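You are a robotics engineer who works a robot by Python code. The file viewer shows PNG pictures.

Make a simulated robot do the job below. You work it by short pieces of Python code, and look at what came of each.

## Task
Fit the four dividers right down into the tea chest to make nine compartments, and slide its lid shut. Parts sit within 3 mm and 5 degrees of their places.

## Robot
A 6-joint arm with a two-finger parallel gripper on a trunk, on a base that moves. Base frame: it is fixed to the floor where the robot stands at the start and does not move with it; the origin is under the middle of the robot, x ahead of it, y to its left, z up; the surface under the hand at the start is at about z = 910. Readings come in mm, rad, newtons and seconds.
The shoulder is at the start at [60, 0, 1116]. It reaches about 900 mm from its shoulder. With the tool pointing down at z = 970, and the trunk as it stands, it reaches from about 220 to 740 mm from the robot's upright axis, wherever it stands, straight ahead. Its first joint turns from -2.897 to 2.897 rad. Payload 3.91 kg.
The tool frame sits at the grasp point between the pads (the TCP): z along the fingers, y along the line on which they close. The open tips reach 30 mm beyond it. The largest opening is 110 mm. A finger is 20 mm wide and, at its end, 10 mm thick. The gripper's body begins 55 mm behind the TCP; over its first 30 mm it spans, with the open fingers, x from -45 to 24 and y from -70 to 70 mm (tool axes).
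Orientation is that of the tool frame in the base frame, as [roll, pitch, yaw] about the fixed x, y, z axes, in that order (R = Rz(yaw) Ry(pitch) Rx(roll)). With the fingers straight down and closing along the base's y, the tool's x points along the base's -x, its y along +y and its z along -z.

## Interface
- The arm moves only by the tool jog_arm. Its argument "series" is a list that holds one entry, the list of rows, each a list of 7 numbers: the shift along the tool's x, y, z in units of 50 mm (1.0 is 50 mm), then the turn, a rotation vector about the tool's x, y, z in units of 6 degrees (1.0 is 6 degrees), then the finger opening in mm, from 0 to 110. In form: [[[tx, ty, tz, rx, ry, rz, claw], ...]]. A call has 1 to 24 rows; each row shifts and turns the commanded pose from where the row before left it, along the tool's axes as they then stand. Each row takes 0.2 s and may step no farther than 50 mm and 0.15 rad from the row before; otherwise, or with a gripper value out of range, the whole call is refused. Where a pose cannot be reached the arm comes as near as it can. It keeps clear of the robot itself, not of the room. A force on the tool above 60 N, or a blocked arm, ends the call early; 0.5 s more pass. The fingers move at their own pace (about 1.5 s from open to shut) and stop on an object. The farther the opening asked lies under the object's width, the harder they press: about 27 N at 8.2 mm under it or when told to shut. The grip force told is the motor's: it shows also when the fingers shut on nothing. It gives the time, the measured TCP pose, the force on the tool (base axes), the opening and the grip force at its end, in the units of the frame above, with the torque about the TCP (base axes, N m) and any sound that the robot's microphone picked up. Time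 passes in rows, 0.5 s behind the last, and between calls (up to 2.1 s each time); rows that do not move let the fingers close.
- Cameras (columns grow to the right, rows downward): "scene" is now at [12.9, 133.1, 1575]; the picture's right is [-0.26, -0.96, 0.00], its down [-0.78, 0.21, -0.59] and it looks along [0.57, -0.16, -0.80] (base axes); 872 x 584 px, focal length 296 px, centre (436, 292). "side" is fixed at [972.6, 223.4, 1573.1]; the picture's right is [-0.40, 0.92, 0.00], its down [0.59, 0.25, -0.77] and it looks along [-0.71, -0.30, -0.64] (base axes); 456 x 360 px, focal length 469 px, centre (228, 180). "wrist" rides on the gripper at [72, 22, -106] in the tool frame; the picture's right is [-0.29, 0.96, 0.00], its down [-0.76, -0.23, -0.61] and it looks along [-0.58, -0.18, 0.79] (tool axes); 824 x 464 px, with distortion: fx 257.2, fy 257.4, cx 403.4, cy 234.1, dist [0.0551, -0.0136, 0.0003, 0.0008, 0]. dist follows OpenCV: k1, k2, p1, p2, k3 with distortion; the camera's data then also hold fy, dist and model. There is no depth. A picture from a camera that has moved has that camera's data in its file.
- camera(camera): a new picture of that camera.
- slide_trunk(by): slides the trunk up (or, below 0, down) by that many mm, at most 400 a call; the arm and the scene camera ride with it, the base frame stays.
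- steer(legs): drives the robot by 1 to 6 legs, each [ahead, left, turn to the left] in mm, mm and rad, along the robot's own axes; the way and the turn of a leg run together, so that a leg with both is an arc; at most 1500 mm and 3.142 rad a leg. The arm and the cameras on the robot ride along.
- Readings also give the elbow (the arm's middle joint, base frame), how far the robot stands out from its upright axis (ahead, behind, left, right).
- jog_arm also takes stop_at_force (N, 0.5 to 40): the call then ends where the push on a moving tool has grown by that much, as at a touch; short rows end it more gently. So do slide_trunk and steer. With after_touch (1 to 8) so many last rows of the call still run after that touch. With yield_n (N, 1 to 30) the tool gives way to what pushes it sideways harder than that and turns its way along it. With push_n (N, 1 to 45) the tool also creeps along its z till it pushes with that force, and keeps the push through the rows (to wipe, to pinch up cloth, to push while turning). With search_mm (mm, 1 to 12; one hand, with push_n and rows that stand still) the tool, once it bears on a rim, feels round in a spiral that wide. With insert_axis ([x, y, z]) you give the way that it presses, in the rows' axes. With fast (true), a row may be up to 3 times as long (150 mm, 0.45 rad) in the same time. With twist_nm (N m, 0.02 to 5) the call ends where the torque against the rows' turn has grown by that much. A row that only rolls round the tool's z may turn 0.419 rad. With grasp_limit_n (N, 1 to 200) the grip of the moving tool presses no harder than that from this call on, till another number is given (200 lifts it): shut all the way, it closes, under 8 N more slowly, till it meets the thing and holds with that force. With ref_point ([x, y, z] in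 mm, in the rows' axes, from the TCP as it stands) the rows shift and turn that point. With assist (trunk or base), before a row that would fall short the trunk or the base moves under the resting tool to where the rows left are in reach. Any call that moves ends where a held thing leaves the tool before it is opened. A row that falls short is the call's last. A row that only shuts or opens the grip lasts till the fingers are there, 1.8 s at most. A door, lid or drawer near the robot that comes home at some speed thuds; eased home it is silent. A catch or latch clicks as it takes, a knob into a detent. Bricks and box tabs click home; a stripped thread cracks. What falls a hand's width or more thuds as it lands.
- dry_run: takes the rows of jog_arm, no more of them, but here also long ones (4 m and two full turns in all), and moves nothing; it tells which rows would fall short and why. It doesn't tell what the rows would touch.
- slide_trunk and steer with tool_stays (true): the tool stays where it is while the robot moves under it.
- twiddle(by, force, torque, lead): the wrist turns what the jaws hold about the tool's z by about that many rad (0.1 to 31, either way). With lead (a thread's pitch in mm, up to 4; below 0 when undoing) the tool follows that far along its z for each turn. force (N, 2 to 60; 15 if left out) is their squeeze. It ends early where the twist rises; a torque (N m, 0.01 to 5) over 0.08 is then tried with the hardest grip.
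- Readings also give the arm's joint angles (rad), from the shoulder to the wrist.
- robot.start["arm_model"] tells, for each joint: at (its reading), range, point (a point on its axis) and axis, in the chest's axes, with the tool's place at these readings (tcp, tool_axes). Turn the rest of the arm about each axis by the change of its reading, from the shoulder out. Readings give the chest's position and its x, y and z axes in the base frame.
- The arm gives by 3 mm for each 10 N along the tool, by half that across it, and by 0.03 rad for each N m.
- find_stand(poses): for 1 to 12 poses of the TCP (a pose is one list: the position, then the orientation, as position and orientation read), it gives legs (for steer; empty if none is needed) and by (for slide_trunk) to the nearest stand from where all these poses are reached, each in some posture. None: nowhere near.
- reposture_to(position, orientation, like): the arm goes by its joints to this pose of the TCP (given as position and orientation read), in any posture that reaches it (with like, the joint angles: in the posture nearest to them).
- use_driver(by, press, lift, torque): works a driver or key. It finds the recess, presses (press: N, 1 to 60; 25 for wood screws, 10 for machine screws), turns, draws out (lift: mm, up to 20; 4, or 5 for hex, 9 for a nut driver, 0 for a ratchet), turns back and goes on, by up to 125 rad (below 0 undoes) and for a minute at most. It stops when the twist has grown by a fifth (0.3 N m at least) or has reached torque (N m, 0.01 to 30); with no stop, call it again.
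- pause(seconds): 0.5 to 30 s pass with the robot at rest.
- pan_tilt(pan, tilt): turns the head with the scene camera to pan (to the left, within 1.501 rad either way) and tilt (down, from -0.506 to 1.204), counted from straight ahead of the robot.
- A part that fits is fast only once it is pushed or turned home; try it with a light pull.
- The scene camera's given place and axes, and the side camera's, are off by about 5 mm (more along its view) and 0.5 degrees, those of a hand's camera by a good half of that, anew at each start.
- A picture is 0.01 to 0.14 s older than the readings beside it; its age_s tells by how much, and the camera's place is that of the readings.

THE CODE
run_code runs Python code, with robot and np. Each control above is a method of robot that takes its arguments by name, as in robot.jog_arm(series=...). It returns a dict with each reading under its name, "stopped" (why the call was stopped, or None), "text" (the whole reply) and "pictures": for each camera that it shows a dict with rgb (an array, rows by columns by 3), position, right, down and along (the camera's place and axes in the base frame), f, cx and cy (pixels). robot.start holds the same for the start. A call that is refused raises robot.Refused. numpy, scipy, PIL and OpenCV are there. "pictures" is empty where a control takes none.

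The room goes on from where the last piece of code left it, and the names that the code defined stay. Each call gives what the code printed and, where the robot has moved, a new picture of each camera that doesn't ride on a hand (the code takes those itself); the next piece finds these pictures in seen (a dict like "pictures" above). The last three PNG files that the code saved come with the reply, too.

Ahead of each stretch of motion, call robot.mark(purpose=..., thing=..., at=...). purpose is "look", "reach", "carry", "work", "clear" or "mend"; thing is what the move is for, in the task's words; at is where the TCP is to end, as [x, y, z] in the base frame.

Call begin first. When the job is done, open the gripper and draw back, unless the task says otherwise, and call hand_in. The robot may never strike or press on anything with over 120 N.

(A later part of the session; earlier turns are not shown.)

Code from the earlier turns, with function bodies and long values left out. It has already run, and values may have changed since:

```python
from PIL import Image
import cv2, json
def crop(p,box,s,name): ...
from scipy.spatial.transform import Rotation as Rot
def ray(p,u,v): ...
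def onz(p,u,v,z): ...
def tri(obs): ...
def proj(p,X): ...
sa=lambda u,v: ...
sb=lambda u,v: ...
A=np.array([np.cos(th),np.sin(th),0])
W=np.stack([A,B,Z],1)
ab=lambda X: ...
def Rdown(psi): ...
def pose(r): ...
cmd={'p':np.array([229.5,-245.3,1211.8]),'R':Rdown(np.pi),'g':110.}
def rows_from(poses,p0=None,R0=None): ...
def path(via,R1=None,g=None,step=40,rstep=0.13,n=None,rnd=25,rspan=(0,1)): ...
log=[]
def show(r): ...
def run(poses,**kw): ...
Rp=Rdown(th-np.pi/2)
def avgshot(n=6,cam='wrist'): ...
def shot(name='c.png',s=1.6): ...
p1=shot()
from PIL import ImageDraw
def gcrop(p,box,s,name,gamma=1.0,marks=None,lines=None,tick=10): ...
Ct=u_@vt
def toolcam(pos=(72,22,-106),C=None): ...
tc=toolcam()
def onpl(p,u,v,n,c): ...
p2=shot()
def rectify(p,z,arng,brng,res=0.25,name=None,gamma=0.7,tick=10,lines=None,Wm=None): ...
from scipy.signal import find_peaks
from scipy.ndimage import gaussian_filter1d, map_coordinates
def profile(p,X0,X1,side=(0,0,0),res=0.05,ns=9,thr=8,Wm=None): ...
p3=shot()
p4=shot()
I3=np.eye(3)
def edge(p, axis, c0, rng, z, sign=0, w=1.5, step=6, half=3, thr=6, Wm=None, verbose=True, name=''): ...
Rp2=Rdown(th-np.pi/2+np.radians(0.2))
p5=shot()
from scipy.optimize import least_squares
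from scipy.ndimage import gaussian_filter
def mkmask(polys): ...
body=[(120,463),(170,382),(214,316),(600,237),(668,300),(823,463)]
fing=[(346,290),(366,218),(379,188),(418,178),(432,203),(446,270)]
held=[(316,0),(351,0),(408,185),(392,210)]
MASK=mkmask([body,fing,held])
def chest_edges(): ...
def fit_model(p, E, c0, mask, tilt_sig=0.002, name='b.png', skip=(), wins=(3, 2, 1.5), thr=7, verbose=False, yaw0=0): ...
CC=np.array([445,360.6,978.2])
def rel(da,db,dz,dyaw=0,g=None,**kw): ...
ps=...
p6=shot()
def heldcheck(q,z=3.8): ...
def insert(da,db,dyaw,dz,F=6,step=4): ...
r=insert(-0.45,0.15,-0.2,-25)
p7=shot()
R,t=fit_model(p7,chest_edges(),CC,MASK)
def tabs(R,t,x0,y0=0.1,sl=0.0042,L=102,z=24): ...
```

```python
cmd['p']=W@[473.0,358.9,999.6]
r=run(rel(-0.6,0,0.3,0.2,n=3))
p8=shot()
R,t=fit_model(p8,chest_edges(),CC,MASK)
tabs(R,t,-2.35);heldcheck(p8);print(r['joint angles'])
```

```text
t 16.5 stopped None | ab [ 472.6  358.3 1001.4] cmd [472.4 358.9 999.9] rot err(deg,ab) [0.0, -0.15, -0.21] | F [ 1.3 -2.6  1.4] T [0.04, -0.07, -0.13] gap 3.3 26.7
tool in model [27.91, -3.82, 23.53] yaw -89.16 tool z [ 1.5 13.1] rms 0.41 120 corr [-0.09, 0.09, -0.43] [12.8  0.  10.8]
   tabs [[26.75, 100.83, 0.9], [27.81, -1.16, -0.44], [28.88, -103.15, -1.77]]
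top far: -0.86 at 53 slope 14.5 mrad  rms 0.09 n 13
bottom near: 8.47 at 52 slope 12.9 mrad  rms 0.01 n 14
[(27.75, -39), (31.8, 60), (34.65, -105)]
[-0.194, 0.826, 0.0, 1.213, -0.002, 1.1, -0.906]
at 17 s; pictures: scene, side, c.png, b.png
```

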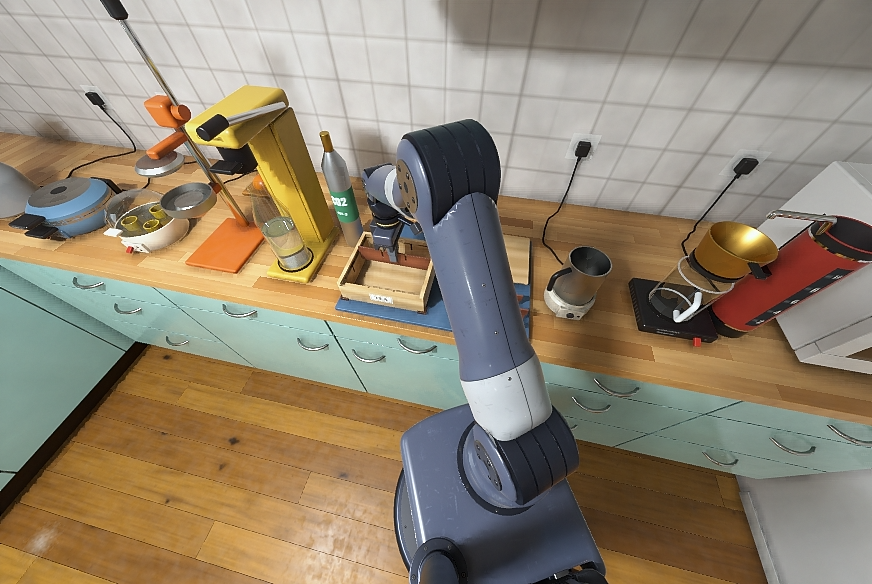

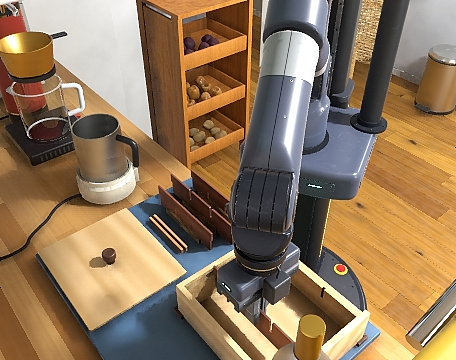

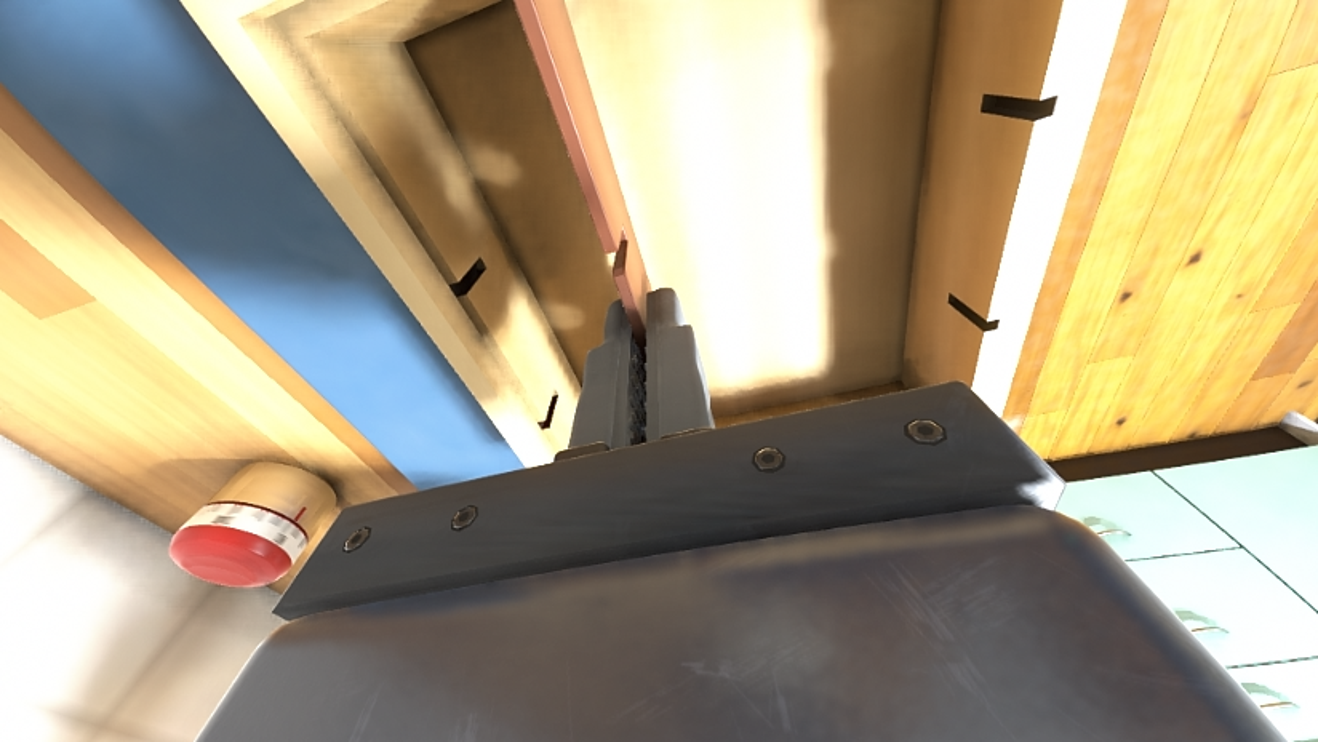

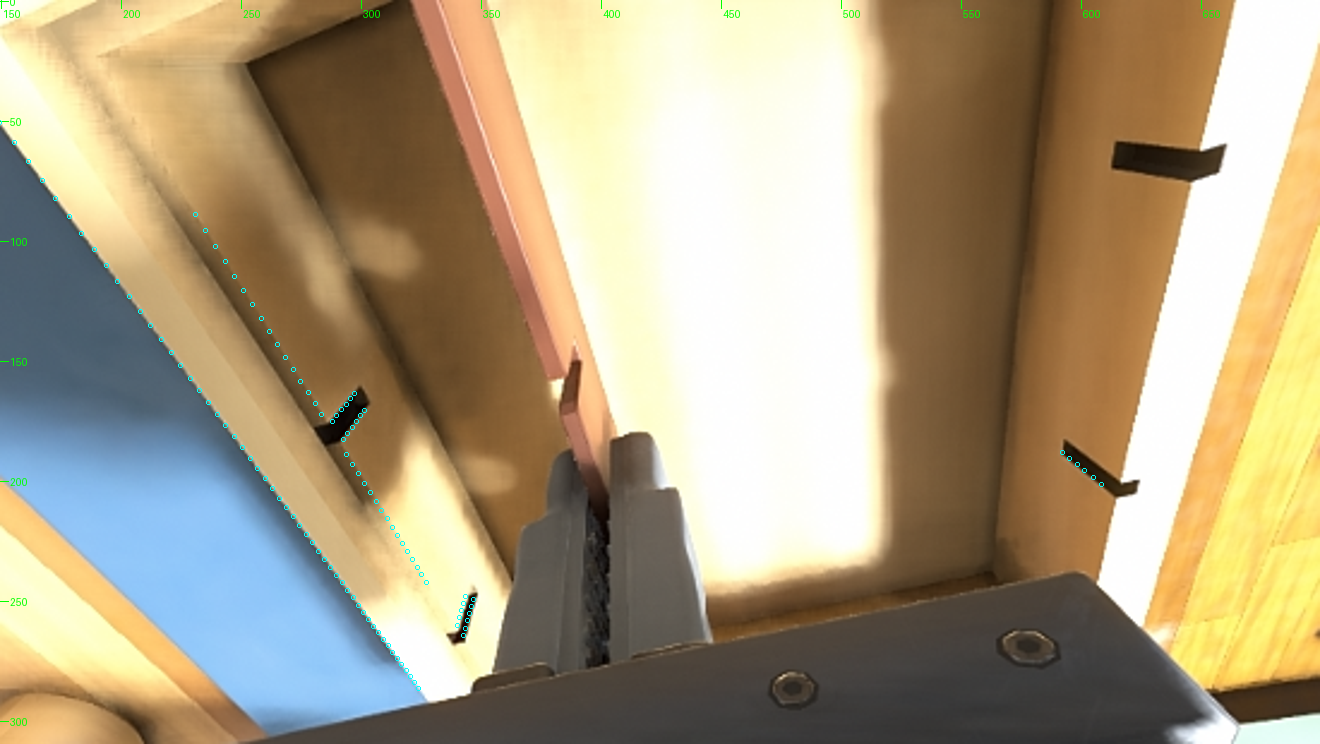

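```python
for q in (p6,p7,p8):
  for ts in (0.002,0.02):
    R,t=fit_model(q,chest_edges(),CC,MASK,tilt_sig=ts,wins=(6,4,2,1.5))
    tabs(R,t,-2.35)
print(ab(p8['position']))
sd=avgshot(6,'side');sc=avgshot(6,'scene')
gcrop(sd,(170,240,340,360),7,'a.png')
gcrop(sc,(335,220,450,300),10,'c.png')
```

```text
tool in model [28.62, -2.6, 26.11] yaw -89.47 tool z [-0.7 -0.4] rms 0.12 180 corr [0.3, 0.15, -1.56] [-1.5  0.3 -0.8]
   tabs [[27.96, 101.74, 2.07], [28.48, -0.26, 2.11], [29.0, -102.26, 2.15]]
tool in model [28.68, -2.57, 26.07] yaw -89.47 tool z [-1.6 -1.3] rms 0.12 179 corr [0.36, 0.17, -1.61] [-2.4  1.2 -0.8]
   tabs [[27.99, 101.75, 1.93], [28.52, -0.25, 2.06], [29.04, -102.25, 2.19]]
tool in model [29.02, -2.63, 21.21] yaw -90.02 tool z [-1.5 10.4] rms 0.13 181 corr [1.18, 0.31, -1.24] [-0.5 -0.4 -2. ]
   tabs [[29.35, 101.97, -1.7], [28.88, -0.03, -2.77], [28.41, -102.02, -3.83]]
tool in model [28.95, -2.61, 21.23] yaw -90.03 tool z [-0.6 10.1] rms 0.13 181 corr [1.11, 0.32, -1.22] [-0.9 -1.3 -2.2]
   tabs [[29.32, 101.98, -1.72], [28.83, -0.02, -2.74], [28.34, -102.01, -3.77]]
tool in model [28.92, -2.16, 22.24] yaw -89.79 tool z [1.7 0.1] rms 0.14 181 corr [0.93, 1.75, -1.72] [-0.2 -0.1 -0.3]
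   tabs [[28.92, 102.19, -1.75], [28.86, 0.19, -1.76], [28.8, -101.81, -1.77]]
tool in model [28.91, -2.16, 22.24] yaw -89.8 tool z [ 1.9 -0.1] rms 0.14 181 corr [0.91, 1.76, -1.72] [-0.4 -0.3 -0.4]
   tabs [[28.91, 102.19, -1.77], [28.84, 0.19, -1.76], [28.78, -101.81, -1.75]]
[ 451.1  284.6 1108.1]
at 17 s; pictures: b.png, a.png, c.png
```

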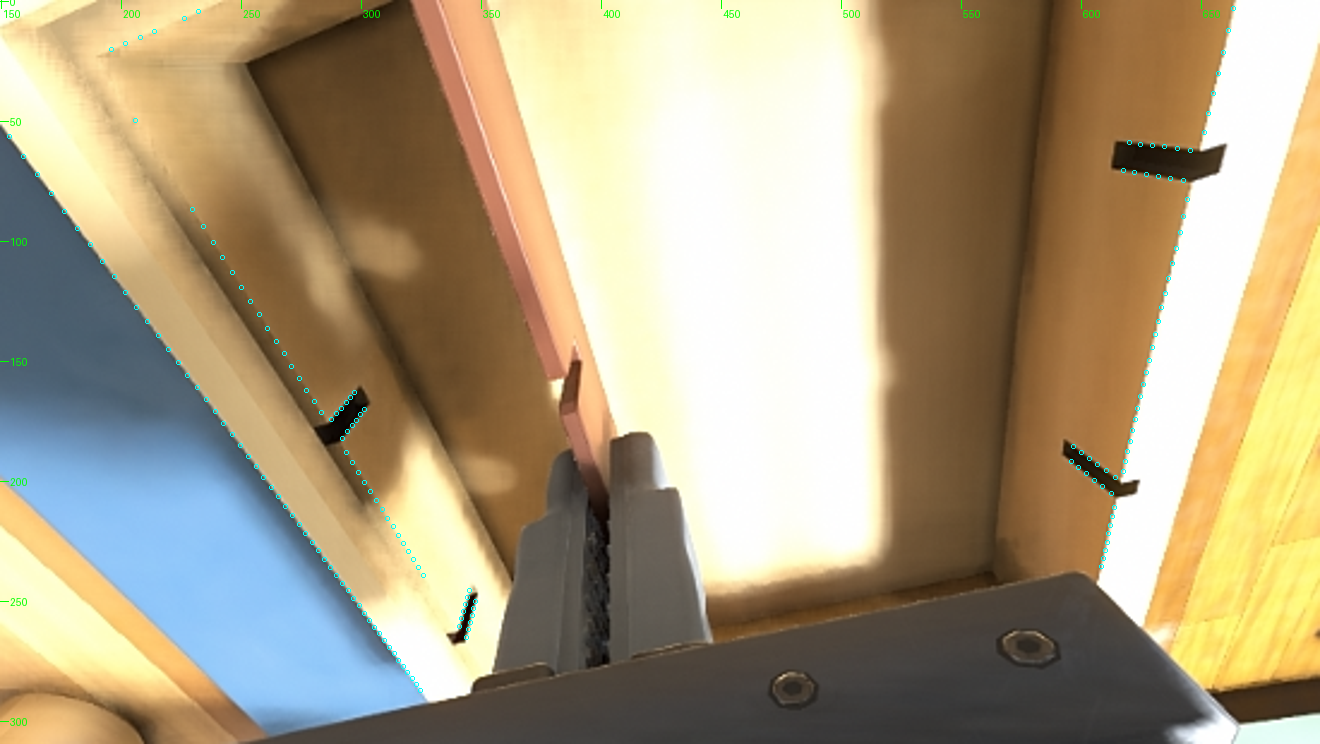

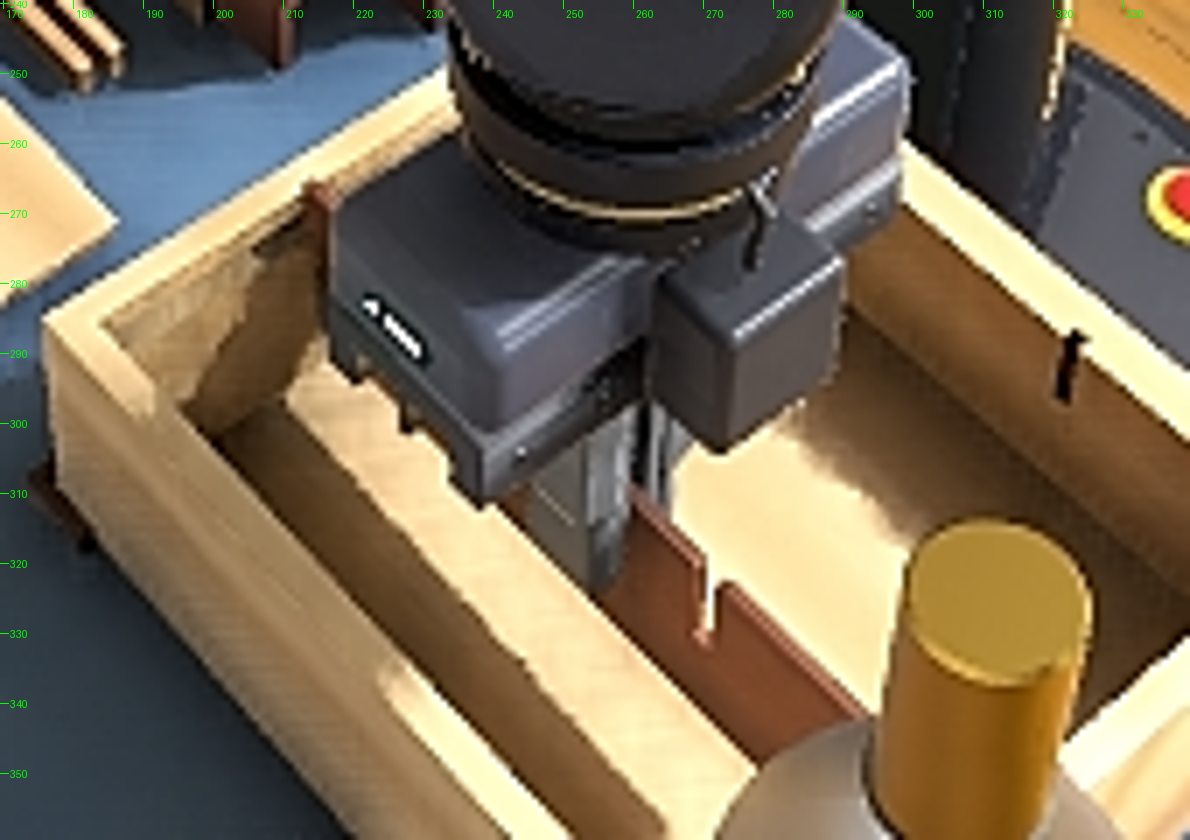

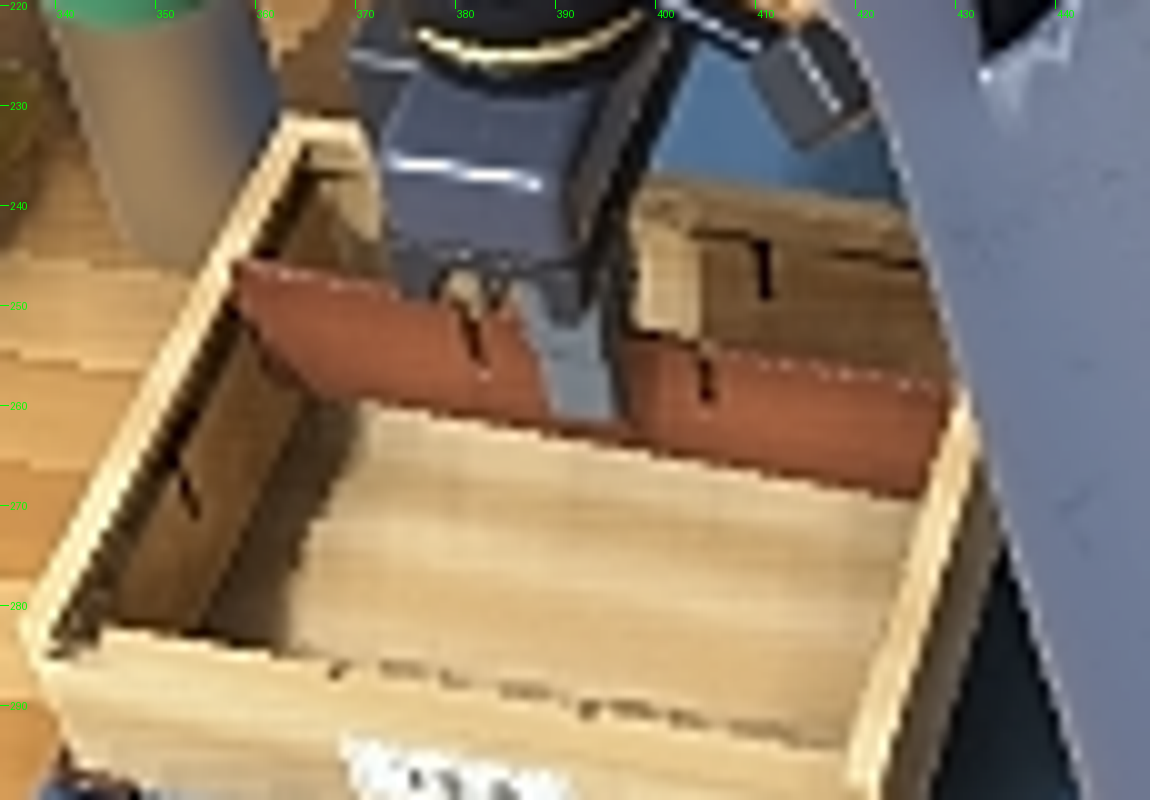

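```python
r=robot.pause(seconds=1.0);show(r);print(r['text'])
# divider outline from the rack pictures
def rect_plane(p,O,U,V,ur,vr,res,name,gamma=0.7):
    u=np.arange(*ur,res);v=np.arange(vr[1],vr[0],-res);UU,VV=np.meshgrid(u,v)
    X=(np.array(O)+UU[...,None]*np.array(U)+VV[...,None]*np.array(V)).reshape(-1,3)@W.T
    uv=proj(p,X).reshape(len(v),len(u),2).astype(np.float32)
    im=cv2.remap(p.get('f32',p['rgb'].astype(np.float32)),uv[...,0],uv[...,1],cv2.INTER_CUBIC).clip(0,255)
    I=Image.fromarray((255*(im/255)**gamma).astype(np.uint8));d=ImageDraw.Draw(I)
    for t in range(-(-int(ur[0])//10)*10,int(ur[1]),10):
        x=(t-ur[0])/res;d.line([x,0,x,8],fill=(0,255,0));d.text((x+2,8),str(t),fill=(0,255,0))
    for t in range(-(-int(vr[0])//10)*10,int(vr[1]),10):
        y=(vr[1]-t)/res;d.line([0,y,8,y],fill=(0,255,0));d.text((10,y-5),str(t),fill=(0,255,0))
    I.save(name)
rect_plane(p2,(341.3,0,0),(0,1,0),(0,0,1),(50,200),(910,985),0.12,'a.png')
rect_plane(p1,(381.8,0,0),(0,1,0),(0,0,1),(50,210),(910,985),0.12,'b.png')
rect_plane(p4,(0,459.8,0),(1,0,0),(0,0,1),(340,470),(920,1000),0.12,'c.png')
```

```text
t 17.5 stopped None | ab [ 472.6  358.3 1001.4] cmd [472.4 358.9 999.9] rot err(deg,ab) [0.0, -0.15, -0.21] | F [-0.1 -2.8  1.2] T [0.07, -0.05, -0.14] gap 3.3 26.7
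time_s: 17.5
position: [584.1, 102.7, 1001.4]
orientation: [-3.139, 0.0, -2.043]
contact_force: [-1.4, -2.4, 1.2]
mean force: [-0.17, -2.41, 1.38]
ft_torque: [0.04, -0.08, -0.14]
finger_gap: 3.3
finger_force: 26.7
joint angles: [-0.194, 0.826, 0.0, 1.213, -0.002, 1.1, -0.906]
elbow: [305.2, 44.8, 1386.8]
trunk travel left (down, up): [-556.0, 34.0]
robot x, y, heading: [-0.1, -1.3, -0.003]
stands out: [646.0, 296.0, 296.0, 296.0]
chest position: [1.7, -0.3, 1116.6]
chest axes: [[1.0, 0.0, -0.0009], [0.0, 1.0, -0.0004], [0.0009, 0.0004, 1.0]]
head pan, tilt: [-0.267, 0.935]
at 18 s; pictures: scene, side, a.png, b.png, c.png
```

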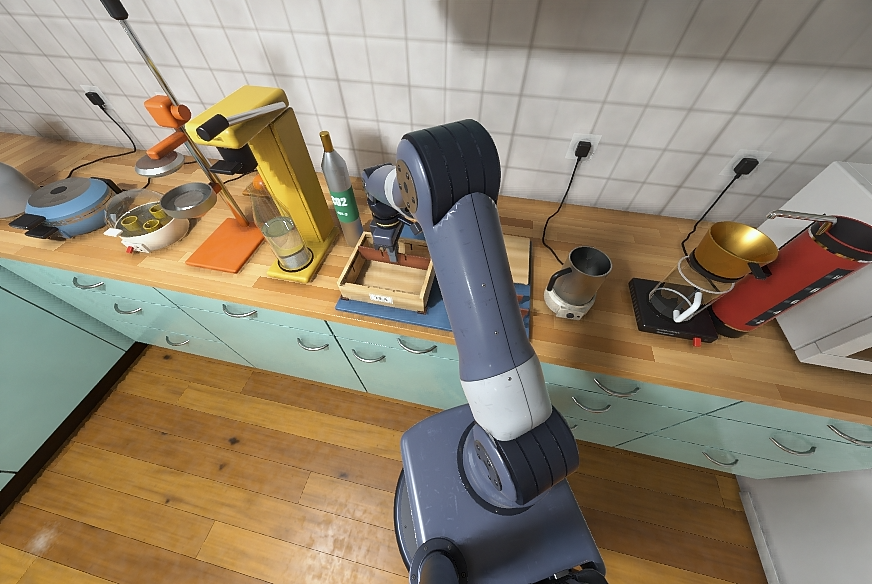

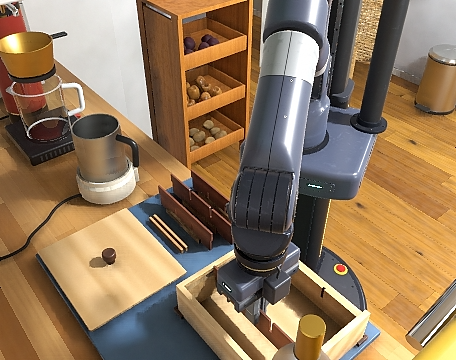

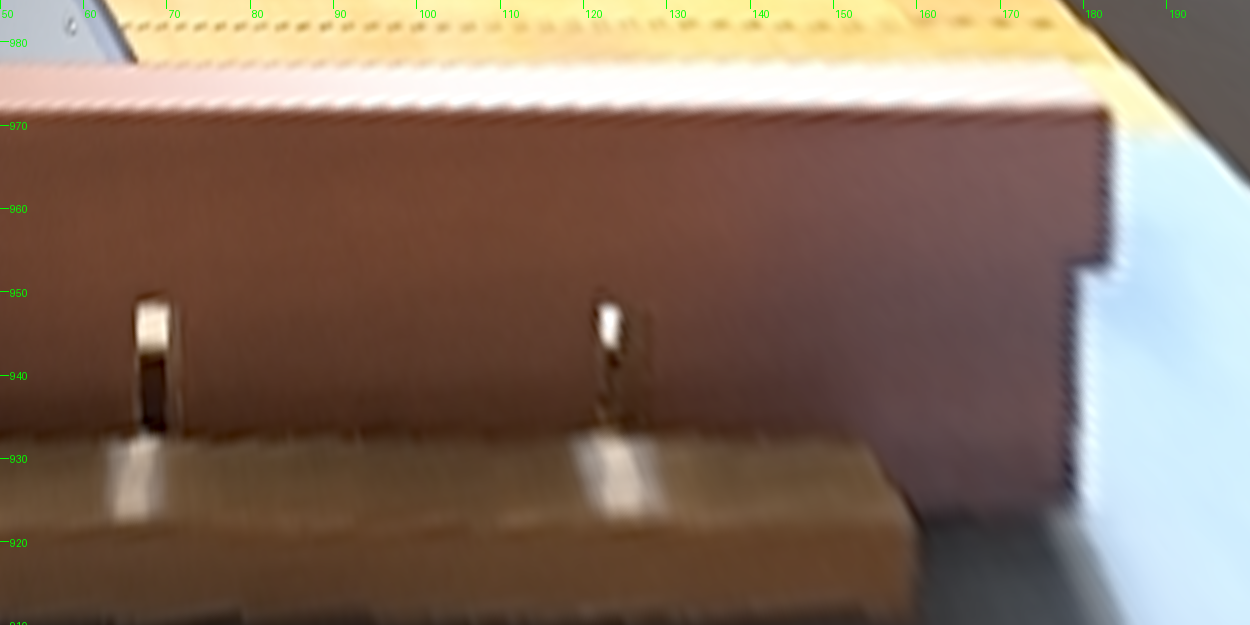

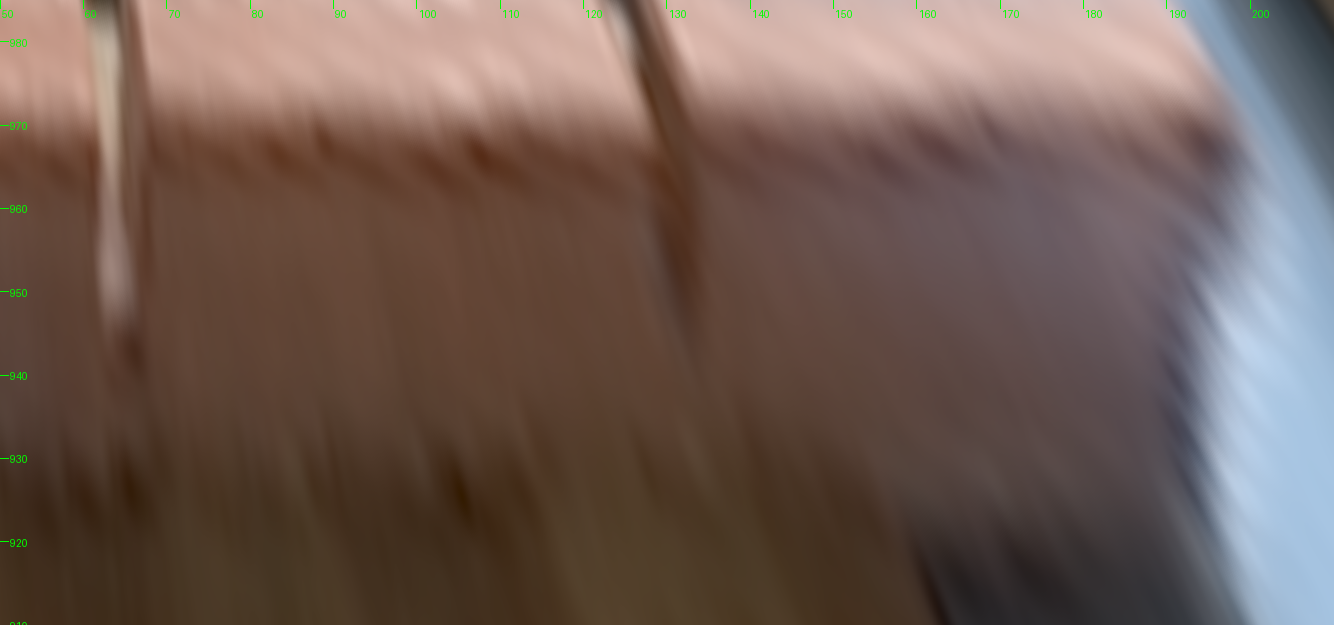

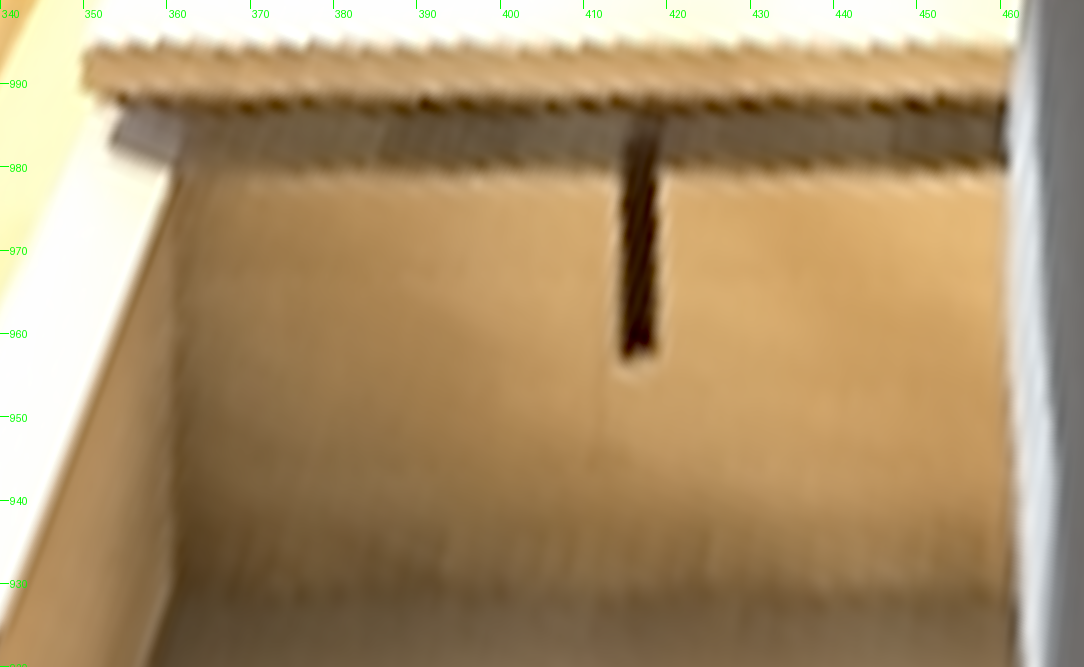

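```python
def rel2(d,rot=(0,0,0),g=None,**kw):
    return path([cmd['p']+W@np.array(d,float)],Rot.from_rotvec(W@np.radians(rot)).as_matrix()@cmd['R'],g,**kw)
def look(x0=-2.35,**kw):
    global R,t
    q=shot();R,t=fit_model(q,chest_edges(),CC,MASK,tilt_sig=0.004,wins=(6,4,2,1.5))
    tabs(R,t,x0,**kw);heldcheck(q);print(log[-1][0]['joint angles']);return q
robot.mark(purpose='mend',thing='first long divider',at=(W@[472.6,358.9,980]).tolist())
r=run(rel2((0,0,0.8),(-1.0,0,0),n=4))
p9=look()
```

```text
t 18.4 stopped None | ab [ 473.1  359.9 1001.2] cmd [ 472.4  358.9 1000.7] rot err(deg,ab) [-0.09, 0.08, -0.03] | F [-0.4 -0.1 -0.8] T [0.0, 0.01, 0.01] gap 3.3 27.1
tool in model [28.07, -1.51, 22.6] yaw -89.62 tool z [ -3.  -16.5] rms 0.12 177 corr [1.22, 0.13, -1.86] [-0.1 -0.3 -0.8]
   tabs [[27.63, 102.43, -3.12], [27.88, 0.44, -1.43], [28.14, -101.54, 0.25]]
top far: -1.00 at 51 slope 9.5 mrad  rms 0.15 n 14
bottom near: 8.39 at 52 slope 9.6 mrad  rms 0.02 n 14
[(27.8, -41), (31.15, 56), (34.55, -103)]
[-0.199, 0.831, 0.0, 1.203, -0.012, 1.119, -0.899]
at 18 s; pictures: scene, side, c.png, b.png
```

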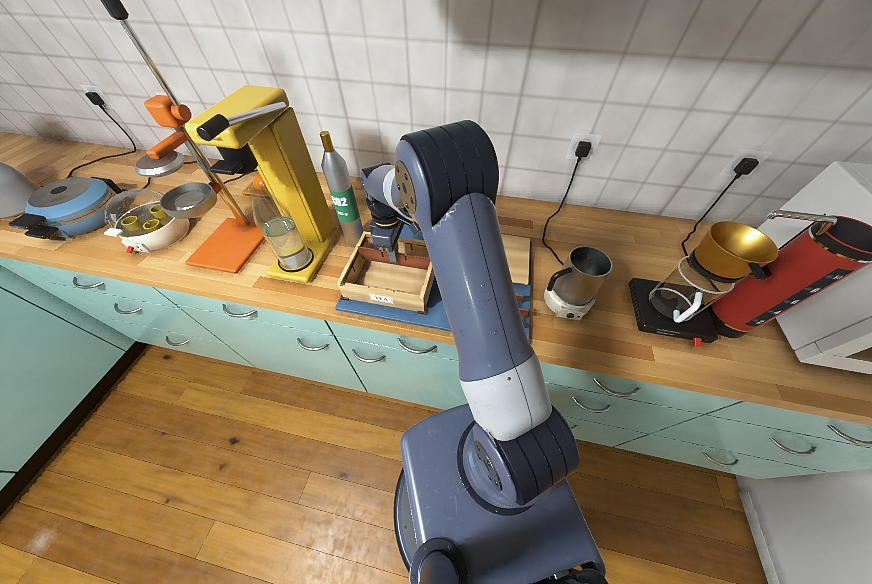

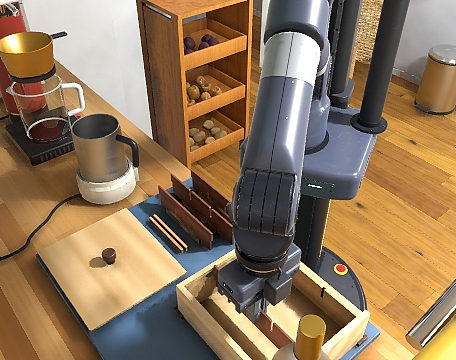

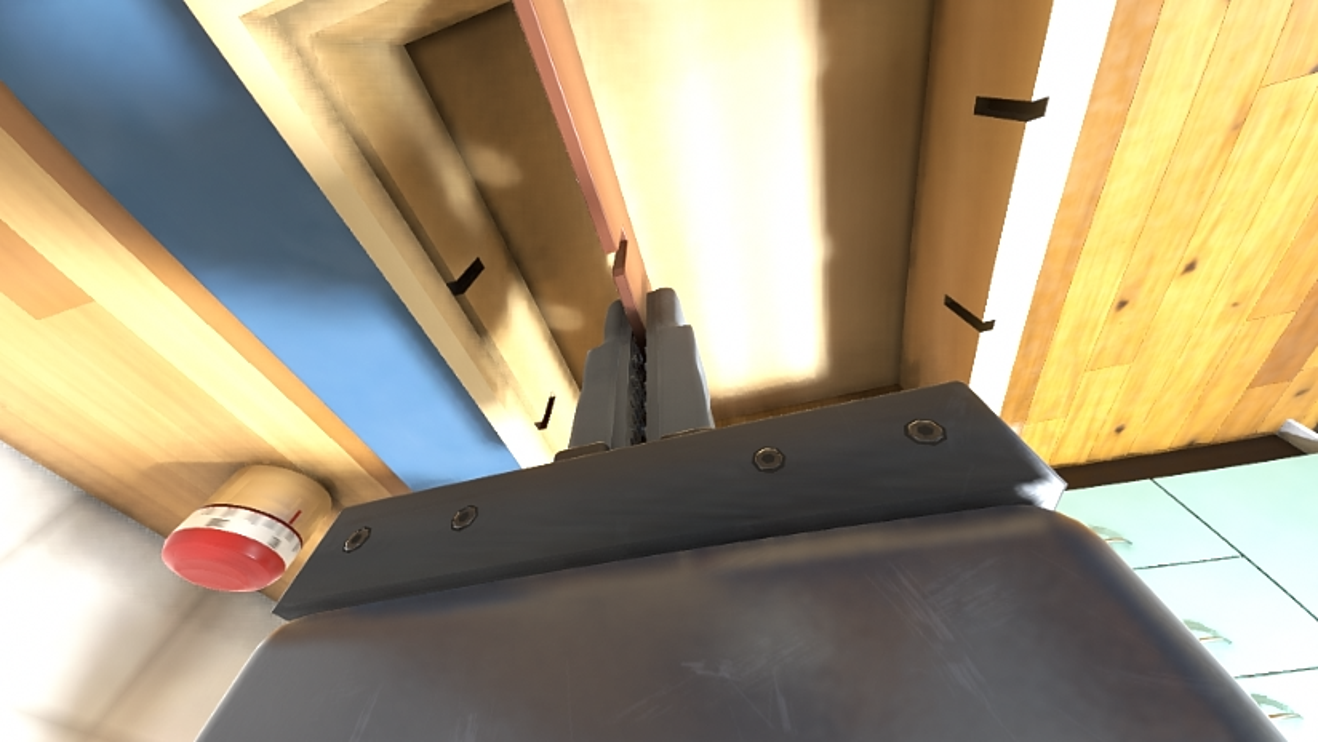

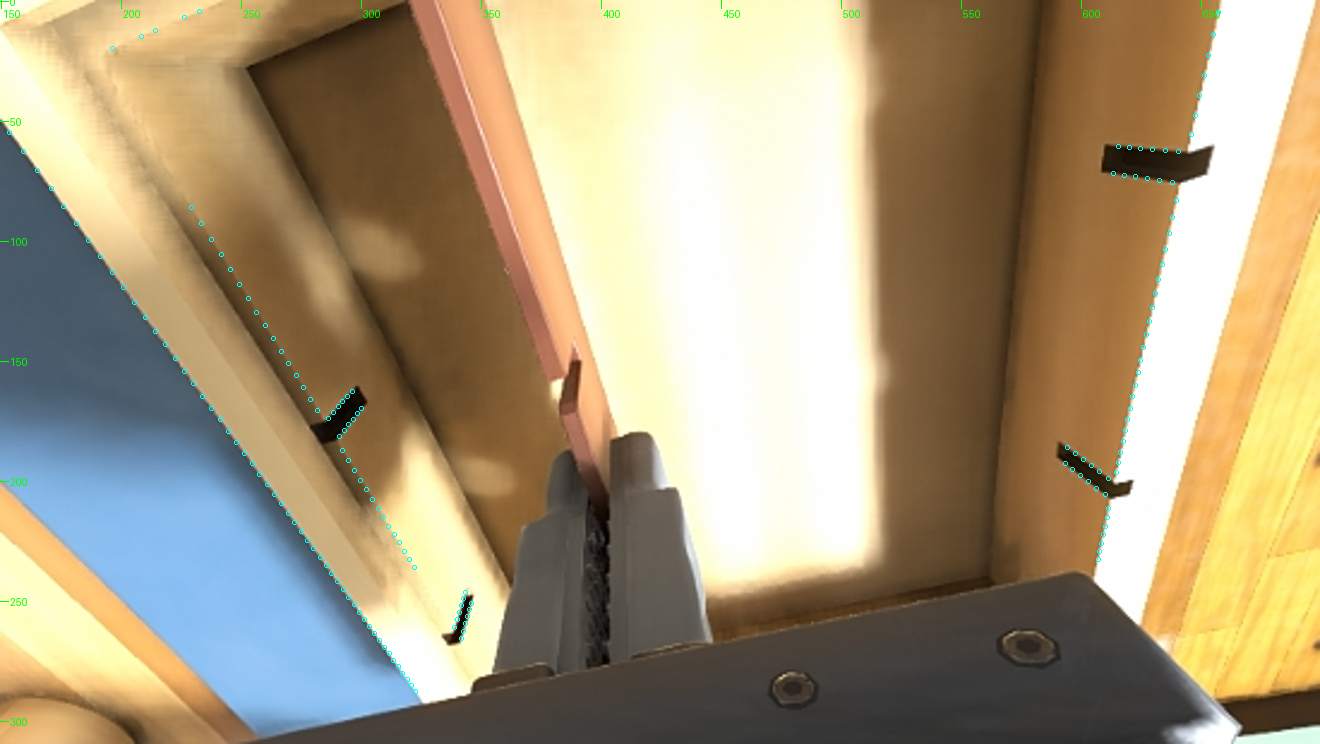

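```python
robot.mark(purpose='carry',thing='first long divider',at=(W@[472.4,358.6,980]).tolist())
q0=cmd['p'].copy();R0=cmd['R'].copy()
ps=[]
for z in [-1,-2.5,-4.5,-7,-10,-13,-16,-18.5,-20.5,-22,-23.5,-25]:
    s=np.clip((-z-2)/10,0,1)
    ps.append((q0+W@[0,-0.5*s,z],Rot.from_rotvec(A*np.radians(-0.7*s)).as_matrix()@R0,0))
r=run(ps,stop_at_force=5)
p10=look()
```

```text
t 21.2 stopped stopped in row 11: the force on the tool changed by as much as was asked; the commanded pose now lies on the row's line, as far along as the tool got | ab [471.6 358.5 980.5] cmd [472.4 358.4 975.7] rot err(deg,ab) [0.21, 0.02, -0.09] | F [1.  0.9 0. ] T [0.05, 0.01, 0.02] gap 3.3 26.8
tool in model [27.78, -2.18, 2.95] yaw -89.68 tool z [ -1.2 -24.7] rms 0.11 169 corr [0.75, 1.34, -1.15] [ 0.4 -0.4 -1.1]
   tabs [[27.49, 101.55, -23.62], [27.64, -0.42, -21.1], [27.78, -102.39, -18.59]]
top far: -1.17 at 53 slope 10.8 mrad  rms 0.04 n 13
bottom near: 8.44 at 52 slope 7.3 mrad  rms 0.02 n 14
[(27.8, -41), (29.85, -26), (34.55, 67)]
[-0.201, 0.86, 0.0, 1.215, -0.021, 1.082, -0.89]
at 21 s; pictures: scene, side, c.png, b.png
```

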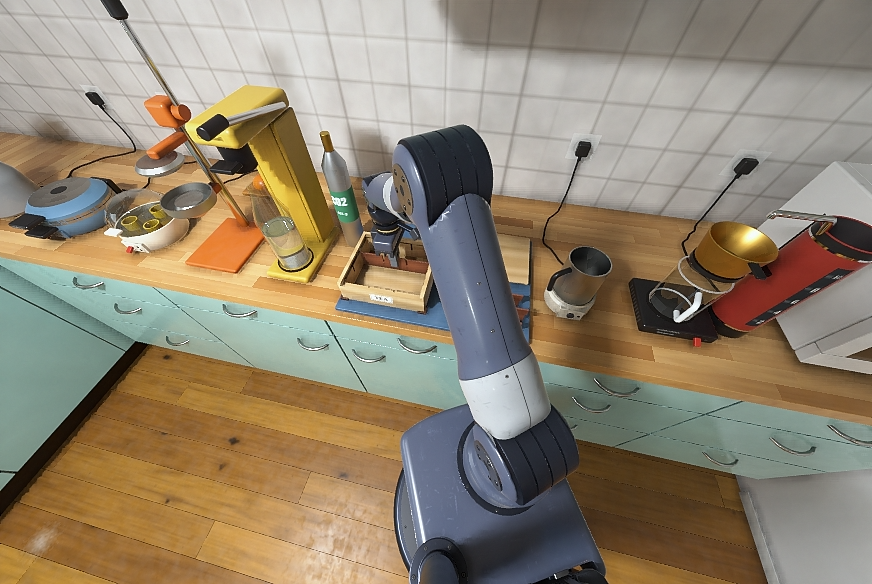

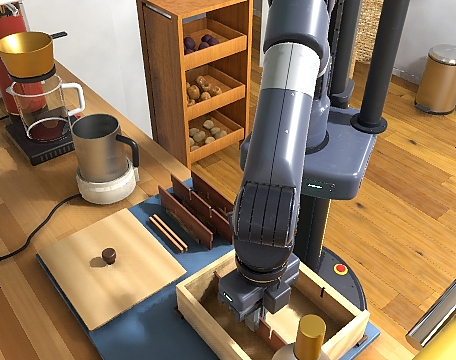

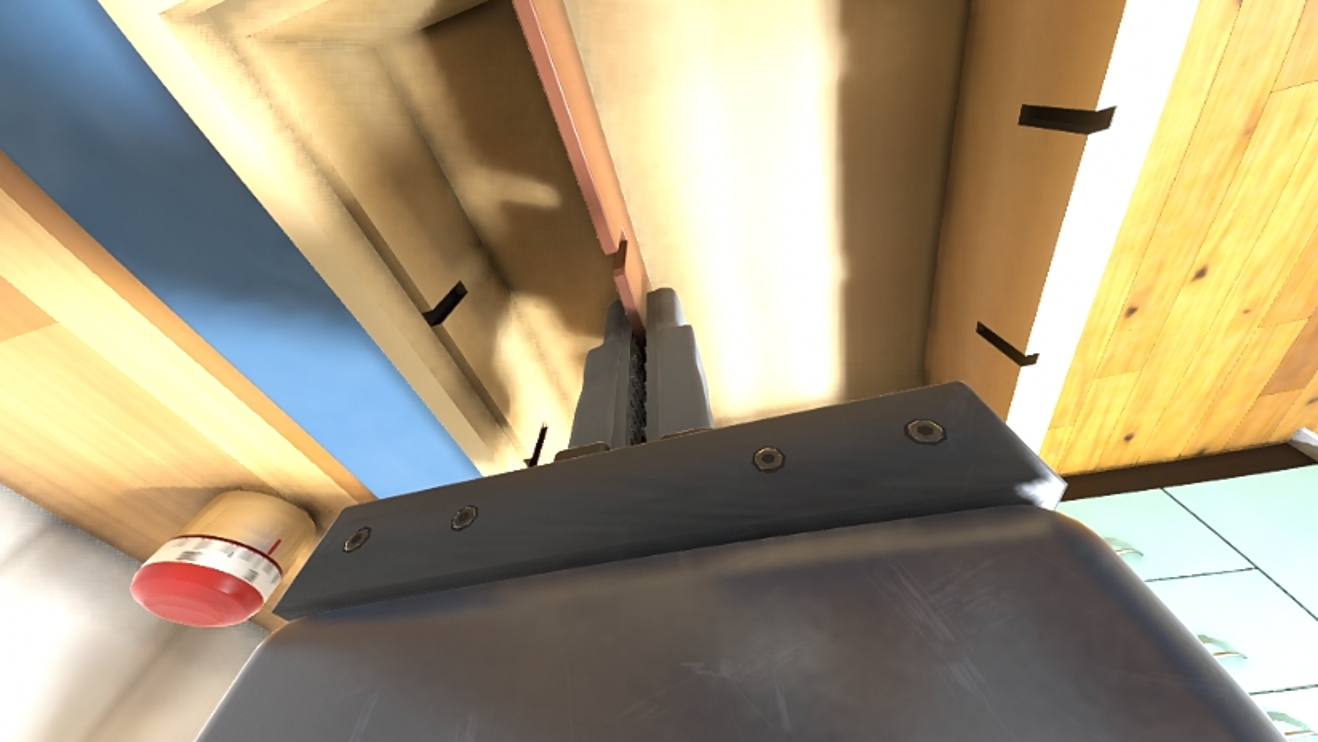

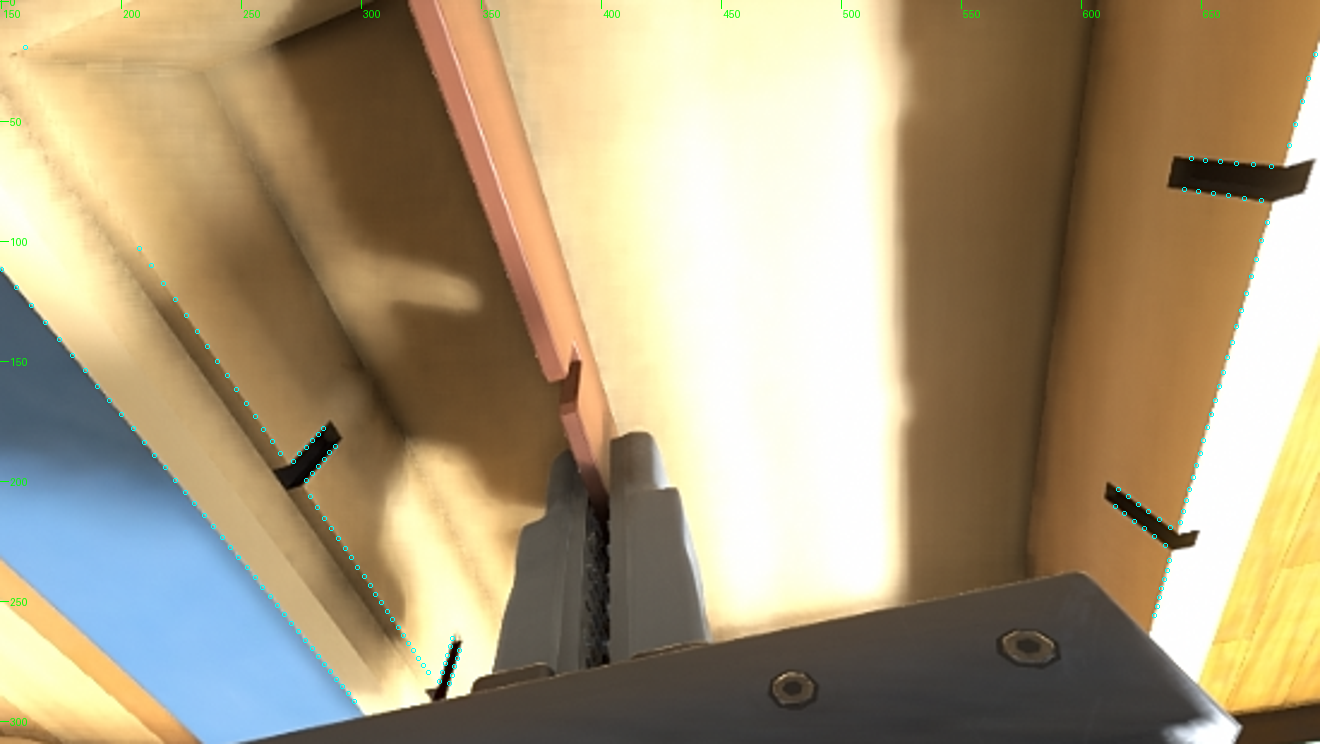

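```python
cmd['p']=W@[472.4,358.4,980.8]
robot.mark(purpose='clear',thing='first long divider',at=(W@[472.4,358.4,1040]).tolist())
r=run([(cmd['p'],cmd['R'],20)])
robot.mark(purpose='reach',thing='second long divider',at=(W@[380,97.3,975]).tolist())
r=run(path([W@[472.4,358.4,1055],W@[380,97.3,1050],W@[380,97.3,1018]],Rp2,20,step=38,rnd=28,rspan=(0.15,0.9)))
p11=shot()
print(ab(p11['position']))
for b in (45,80,110,140):print(b,profile(p11,[375,b,972.5],[385,b,972.5],(0,4,0),thr=12))
print(profile(p11,[380,55,972.5],[380,140,972.5],(0.8,0,0),thr=12))
```

```text
t 21.8 stopped None | ab [472.6 358.8 982.1] cmd [472.4 358.4 980.8] rot err(deg,ab) [0.21, 0.02, -0.09] | F [-0.1 -0.4  0.3] T [0.02, 0.01, 0.0] gap 20.5 0.0
t 25.3 stopped None | ab [ 379.6   98.4 1019.1] cmd [ 380.    97.3 1018. ] rot err(deg,ab) [-0.23, 0.03, 0.17] | F [ 0.  -1.6 -0.1] T [-0.01, 0.03, 0.01] gap 20.5 0.0
[ 358.7   24.8 1124. ]
45 [(378.4, 86), (379.25, -43), (382.3, -129)]
80 [(378.4, -35), (382.35, -41)]
110 [(375.35, 15), (376.25, -12), (378.25, 58), (379.25, -24), (382.25, -109)]
140 [(376.8, 17), (378.5, 53), (382.0, -80)]
[(60.55, -121), (65.1, 35), (66.95, 45), (69.4, -16), (96.0, 21), (124.9, -112), (129.4, 31), (132.1, 63)]
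at 25 s; pictures: scene, side, c.png
```

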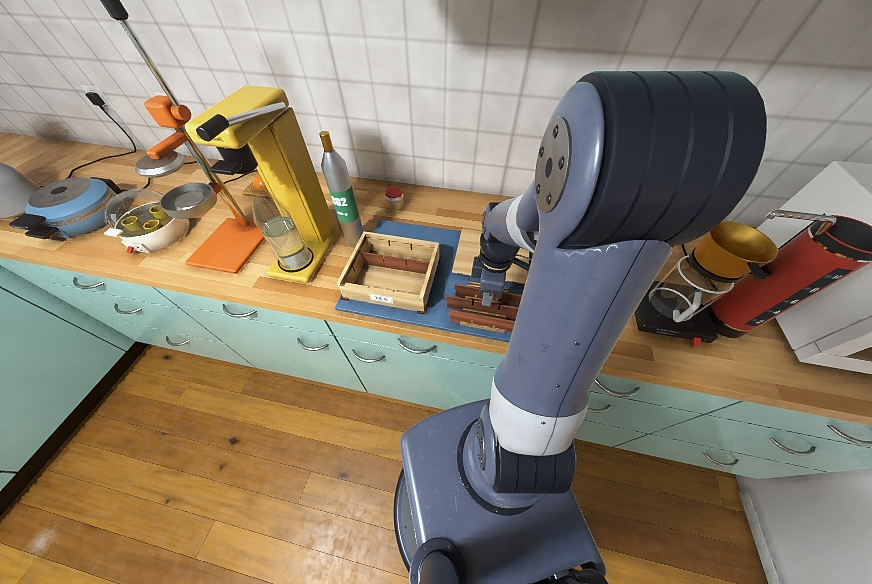

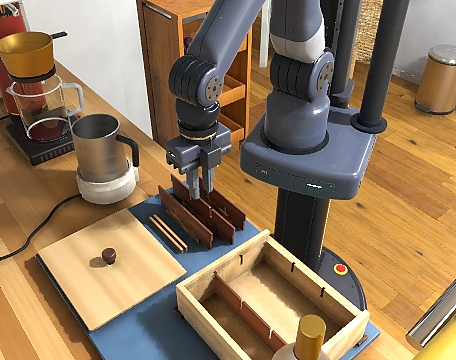

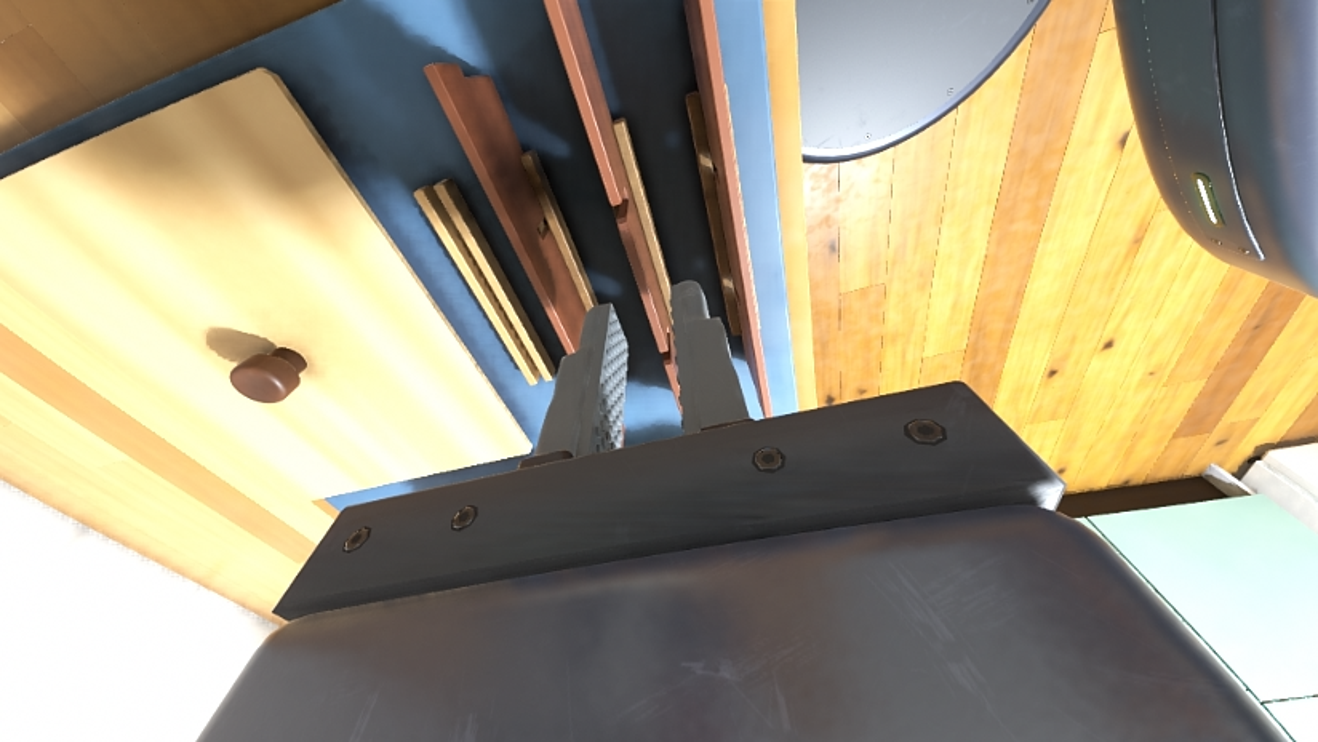

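```python
ps=path([W@[379.9,97.0,969]],Rp,20,step=20)
ps+=[(ps[-1][0],Rp,0)]
r=run(ps)
p12=shot()
print(ab(p12['position']))
heldcheck(p12,-2.2)
def rack_edges(which=(420.2,339.7)):
    E=[]
    for a in which:
        for s in(-2,2):E.append((f'd{a}{s}',(a+s,14,972.5),(a+s,182,972.5)))
    return E
for q in (p2,p3,p12):
    for a in (420,340):
        print(a,[profile(q,[a-5,b,972.5],[a+5,b,972.5],(0,4,0),thr=14) for b in (60,110)])
rectify(p1,938,(480,685),(-20,215),0.2,'a.png',1.0);
```

```text
t 27.2 stopped None | ab [381.7  96.2 969.4] cmd [379.9  97.  969. ] rot err(deg,ab) [-0.23, -0.03, 0.03] | F [ 1.  -0.2 -0.5] T [0.01, -0.02, 0.1] gap 3.6 27.0
[ 359.5   25.  1076.2]
top far: -1.90 at 51 slope 5.3 mrad  rms 0.04 n 14
bottom near: 8.10 at 52 slope 13.5 mrad  rms 0.16 n 14
[(30.5, -31), (35.25, 50)]
420 [[(417.85, 148), (419.4, -20), (422.15, -90), (424.5, -25)], [(417.75, 144), (419.35, -32), (422.05, -93), (424.4, -21)]]
340 [[(338.45, 27), (341.7, -144)], [(335.85, 19), (338.55, 50), (341.5, -179)]]
420 [[(418.0, 207), (418.9, -22), (421.55, -130)], [(417.9, 190), (418.95, -22), (421.45, -117), (424.5, -14)]]
340 [[(337.25, -28), (340.65, -164)], [(337.35, 47), (340.6, -193)]]
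420 [[(420.05, 35), (423.9, -73)], [(419.85, 97), (420.8, -52), (423.75, -106)]]
340 [[(339.35, 46), (342.8, -132)], [(339.2, 39), (342.7, -124)]]
at 27 s; pictures: scene, side, c.png, a.png
```

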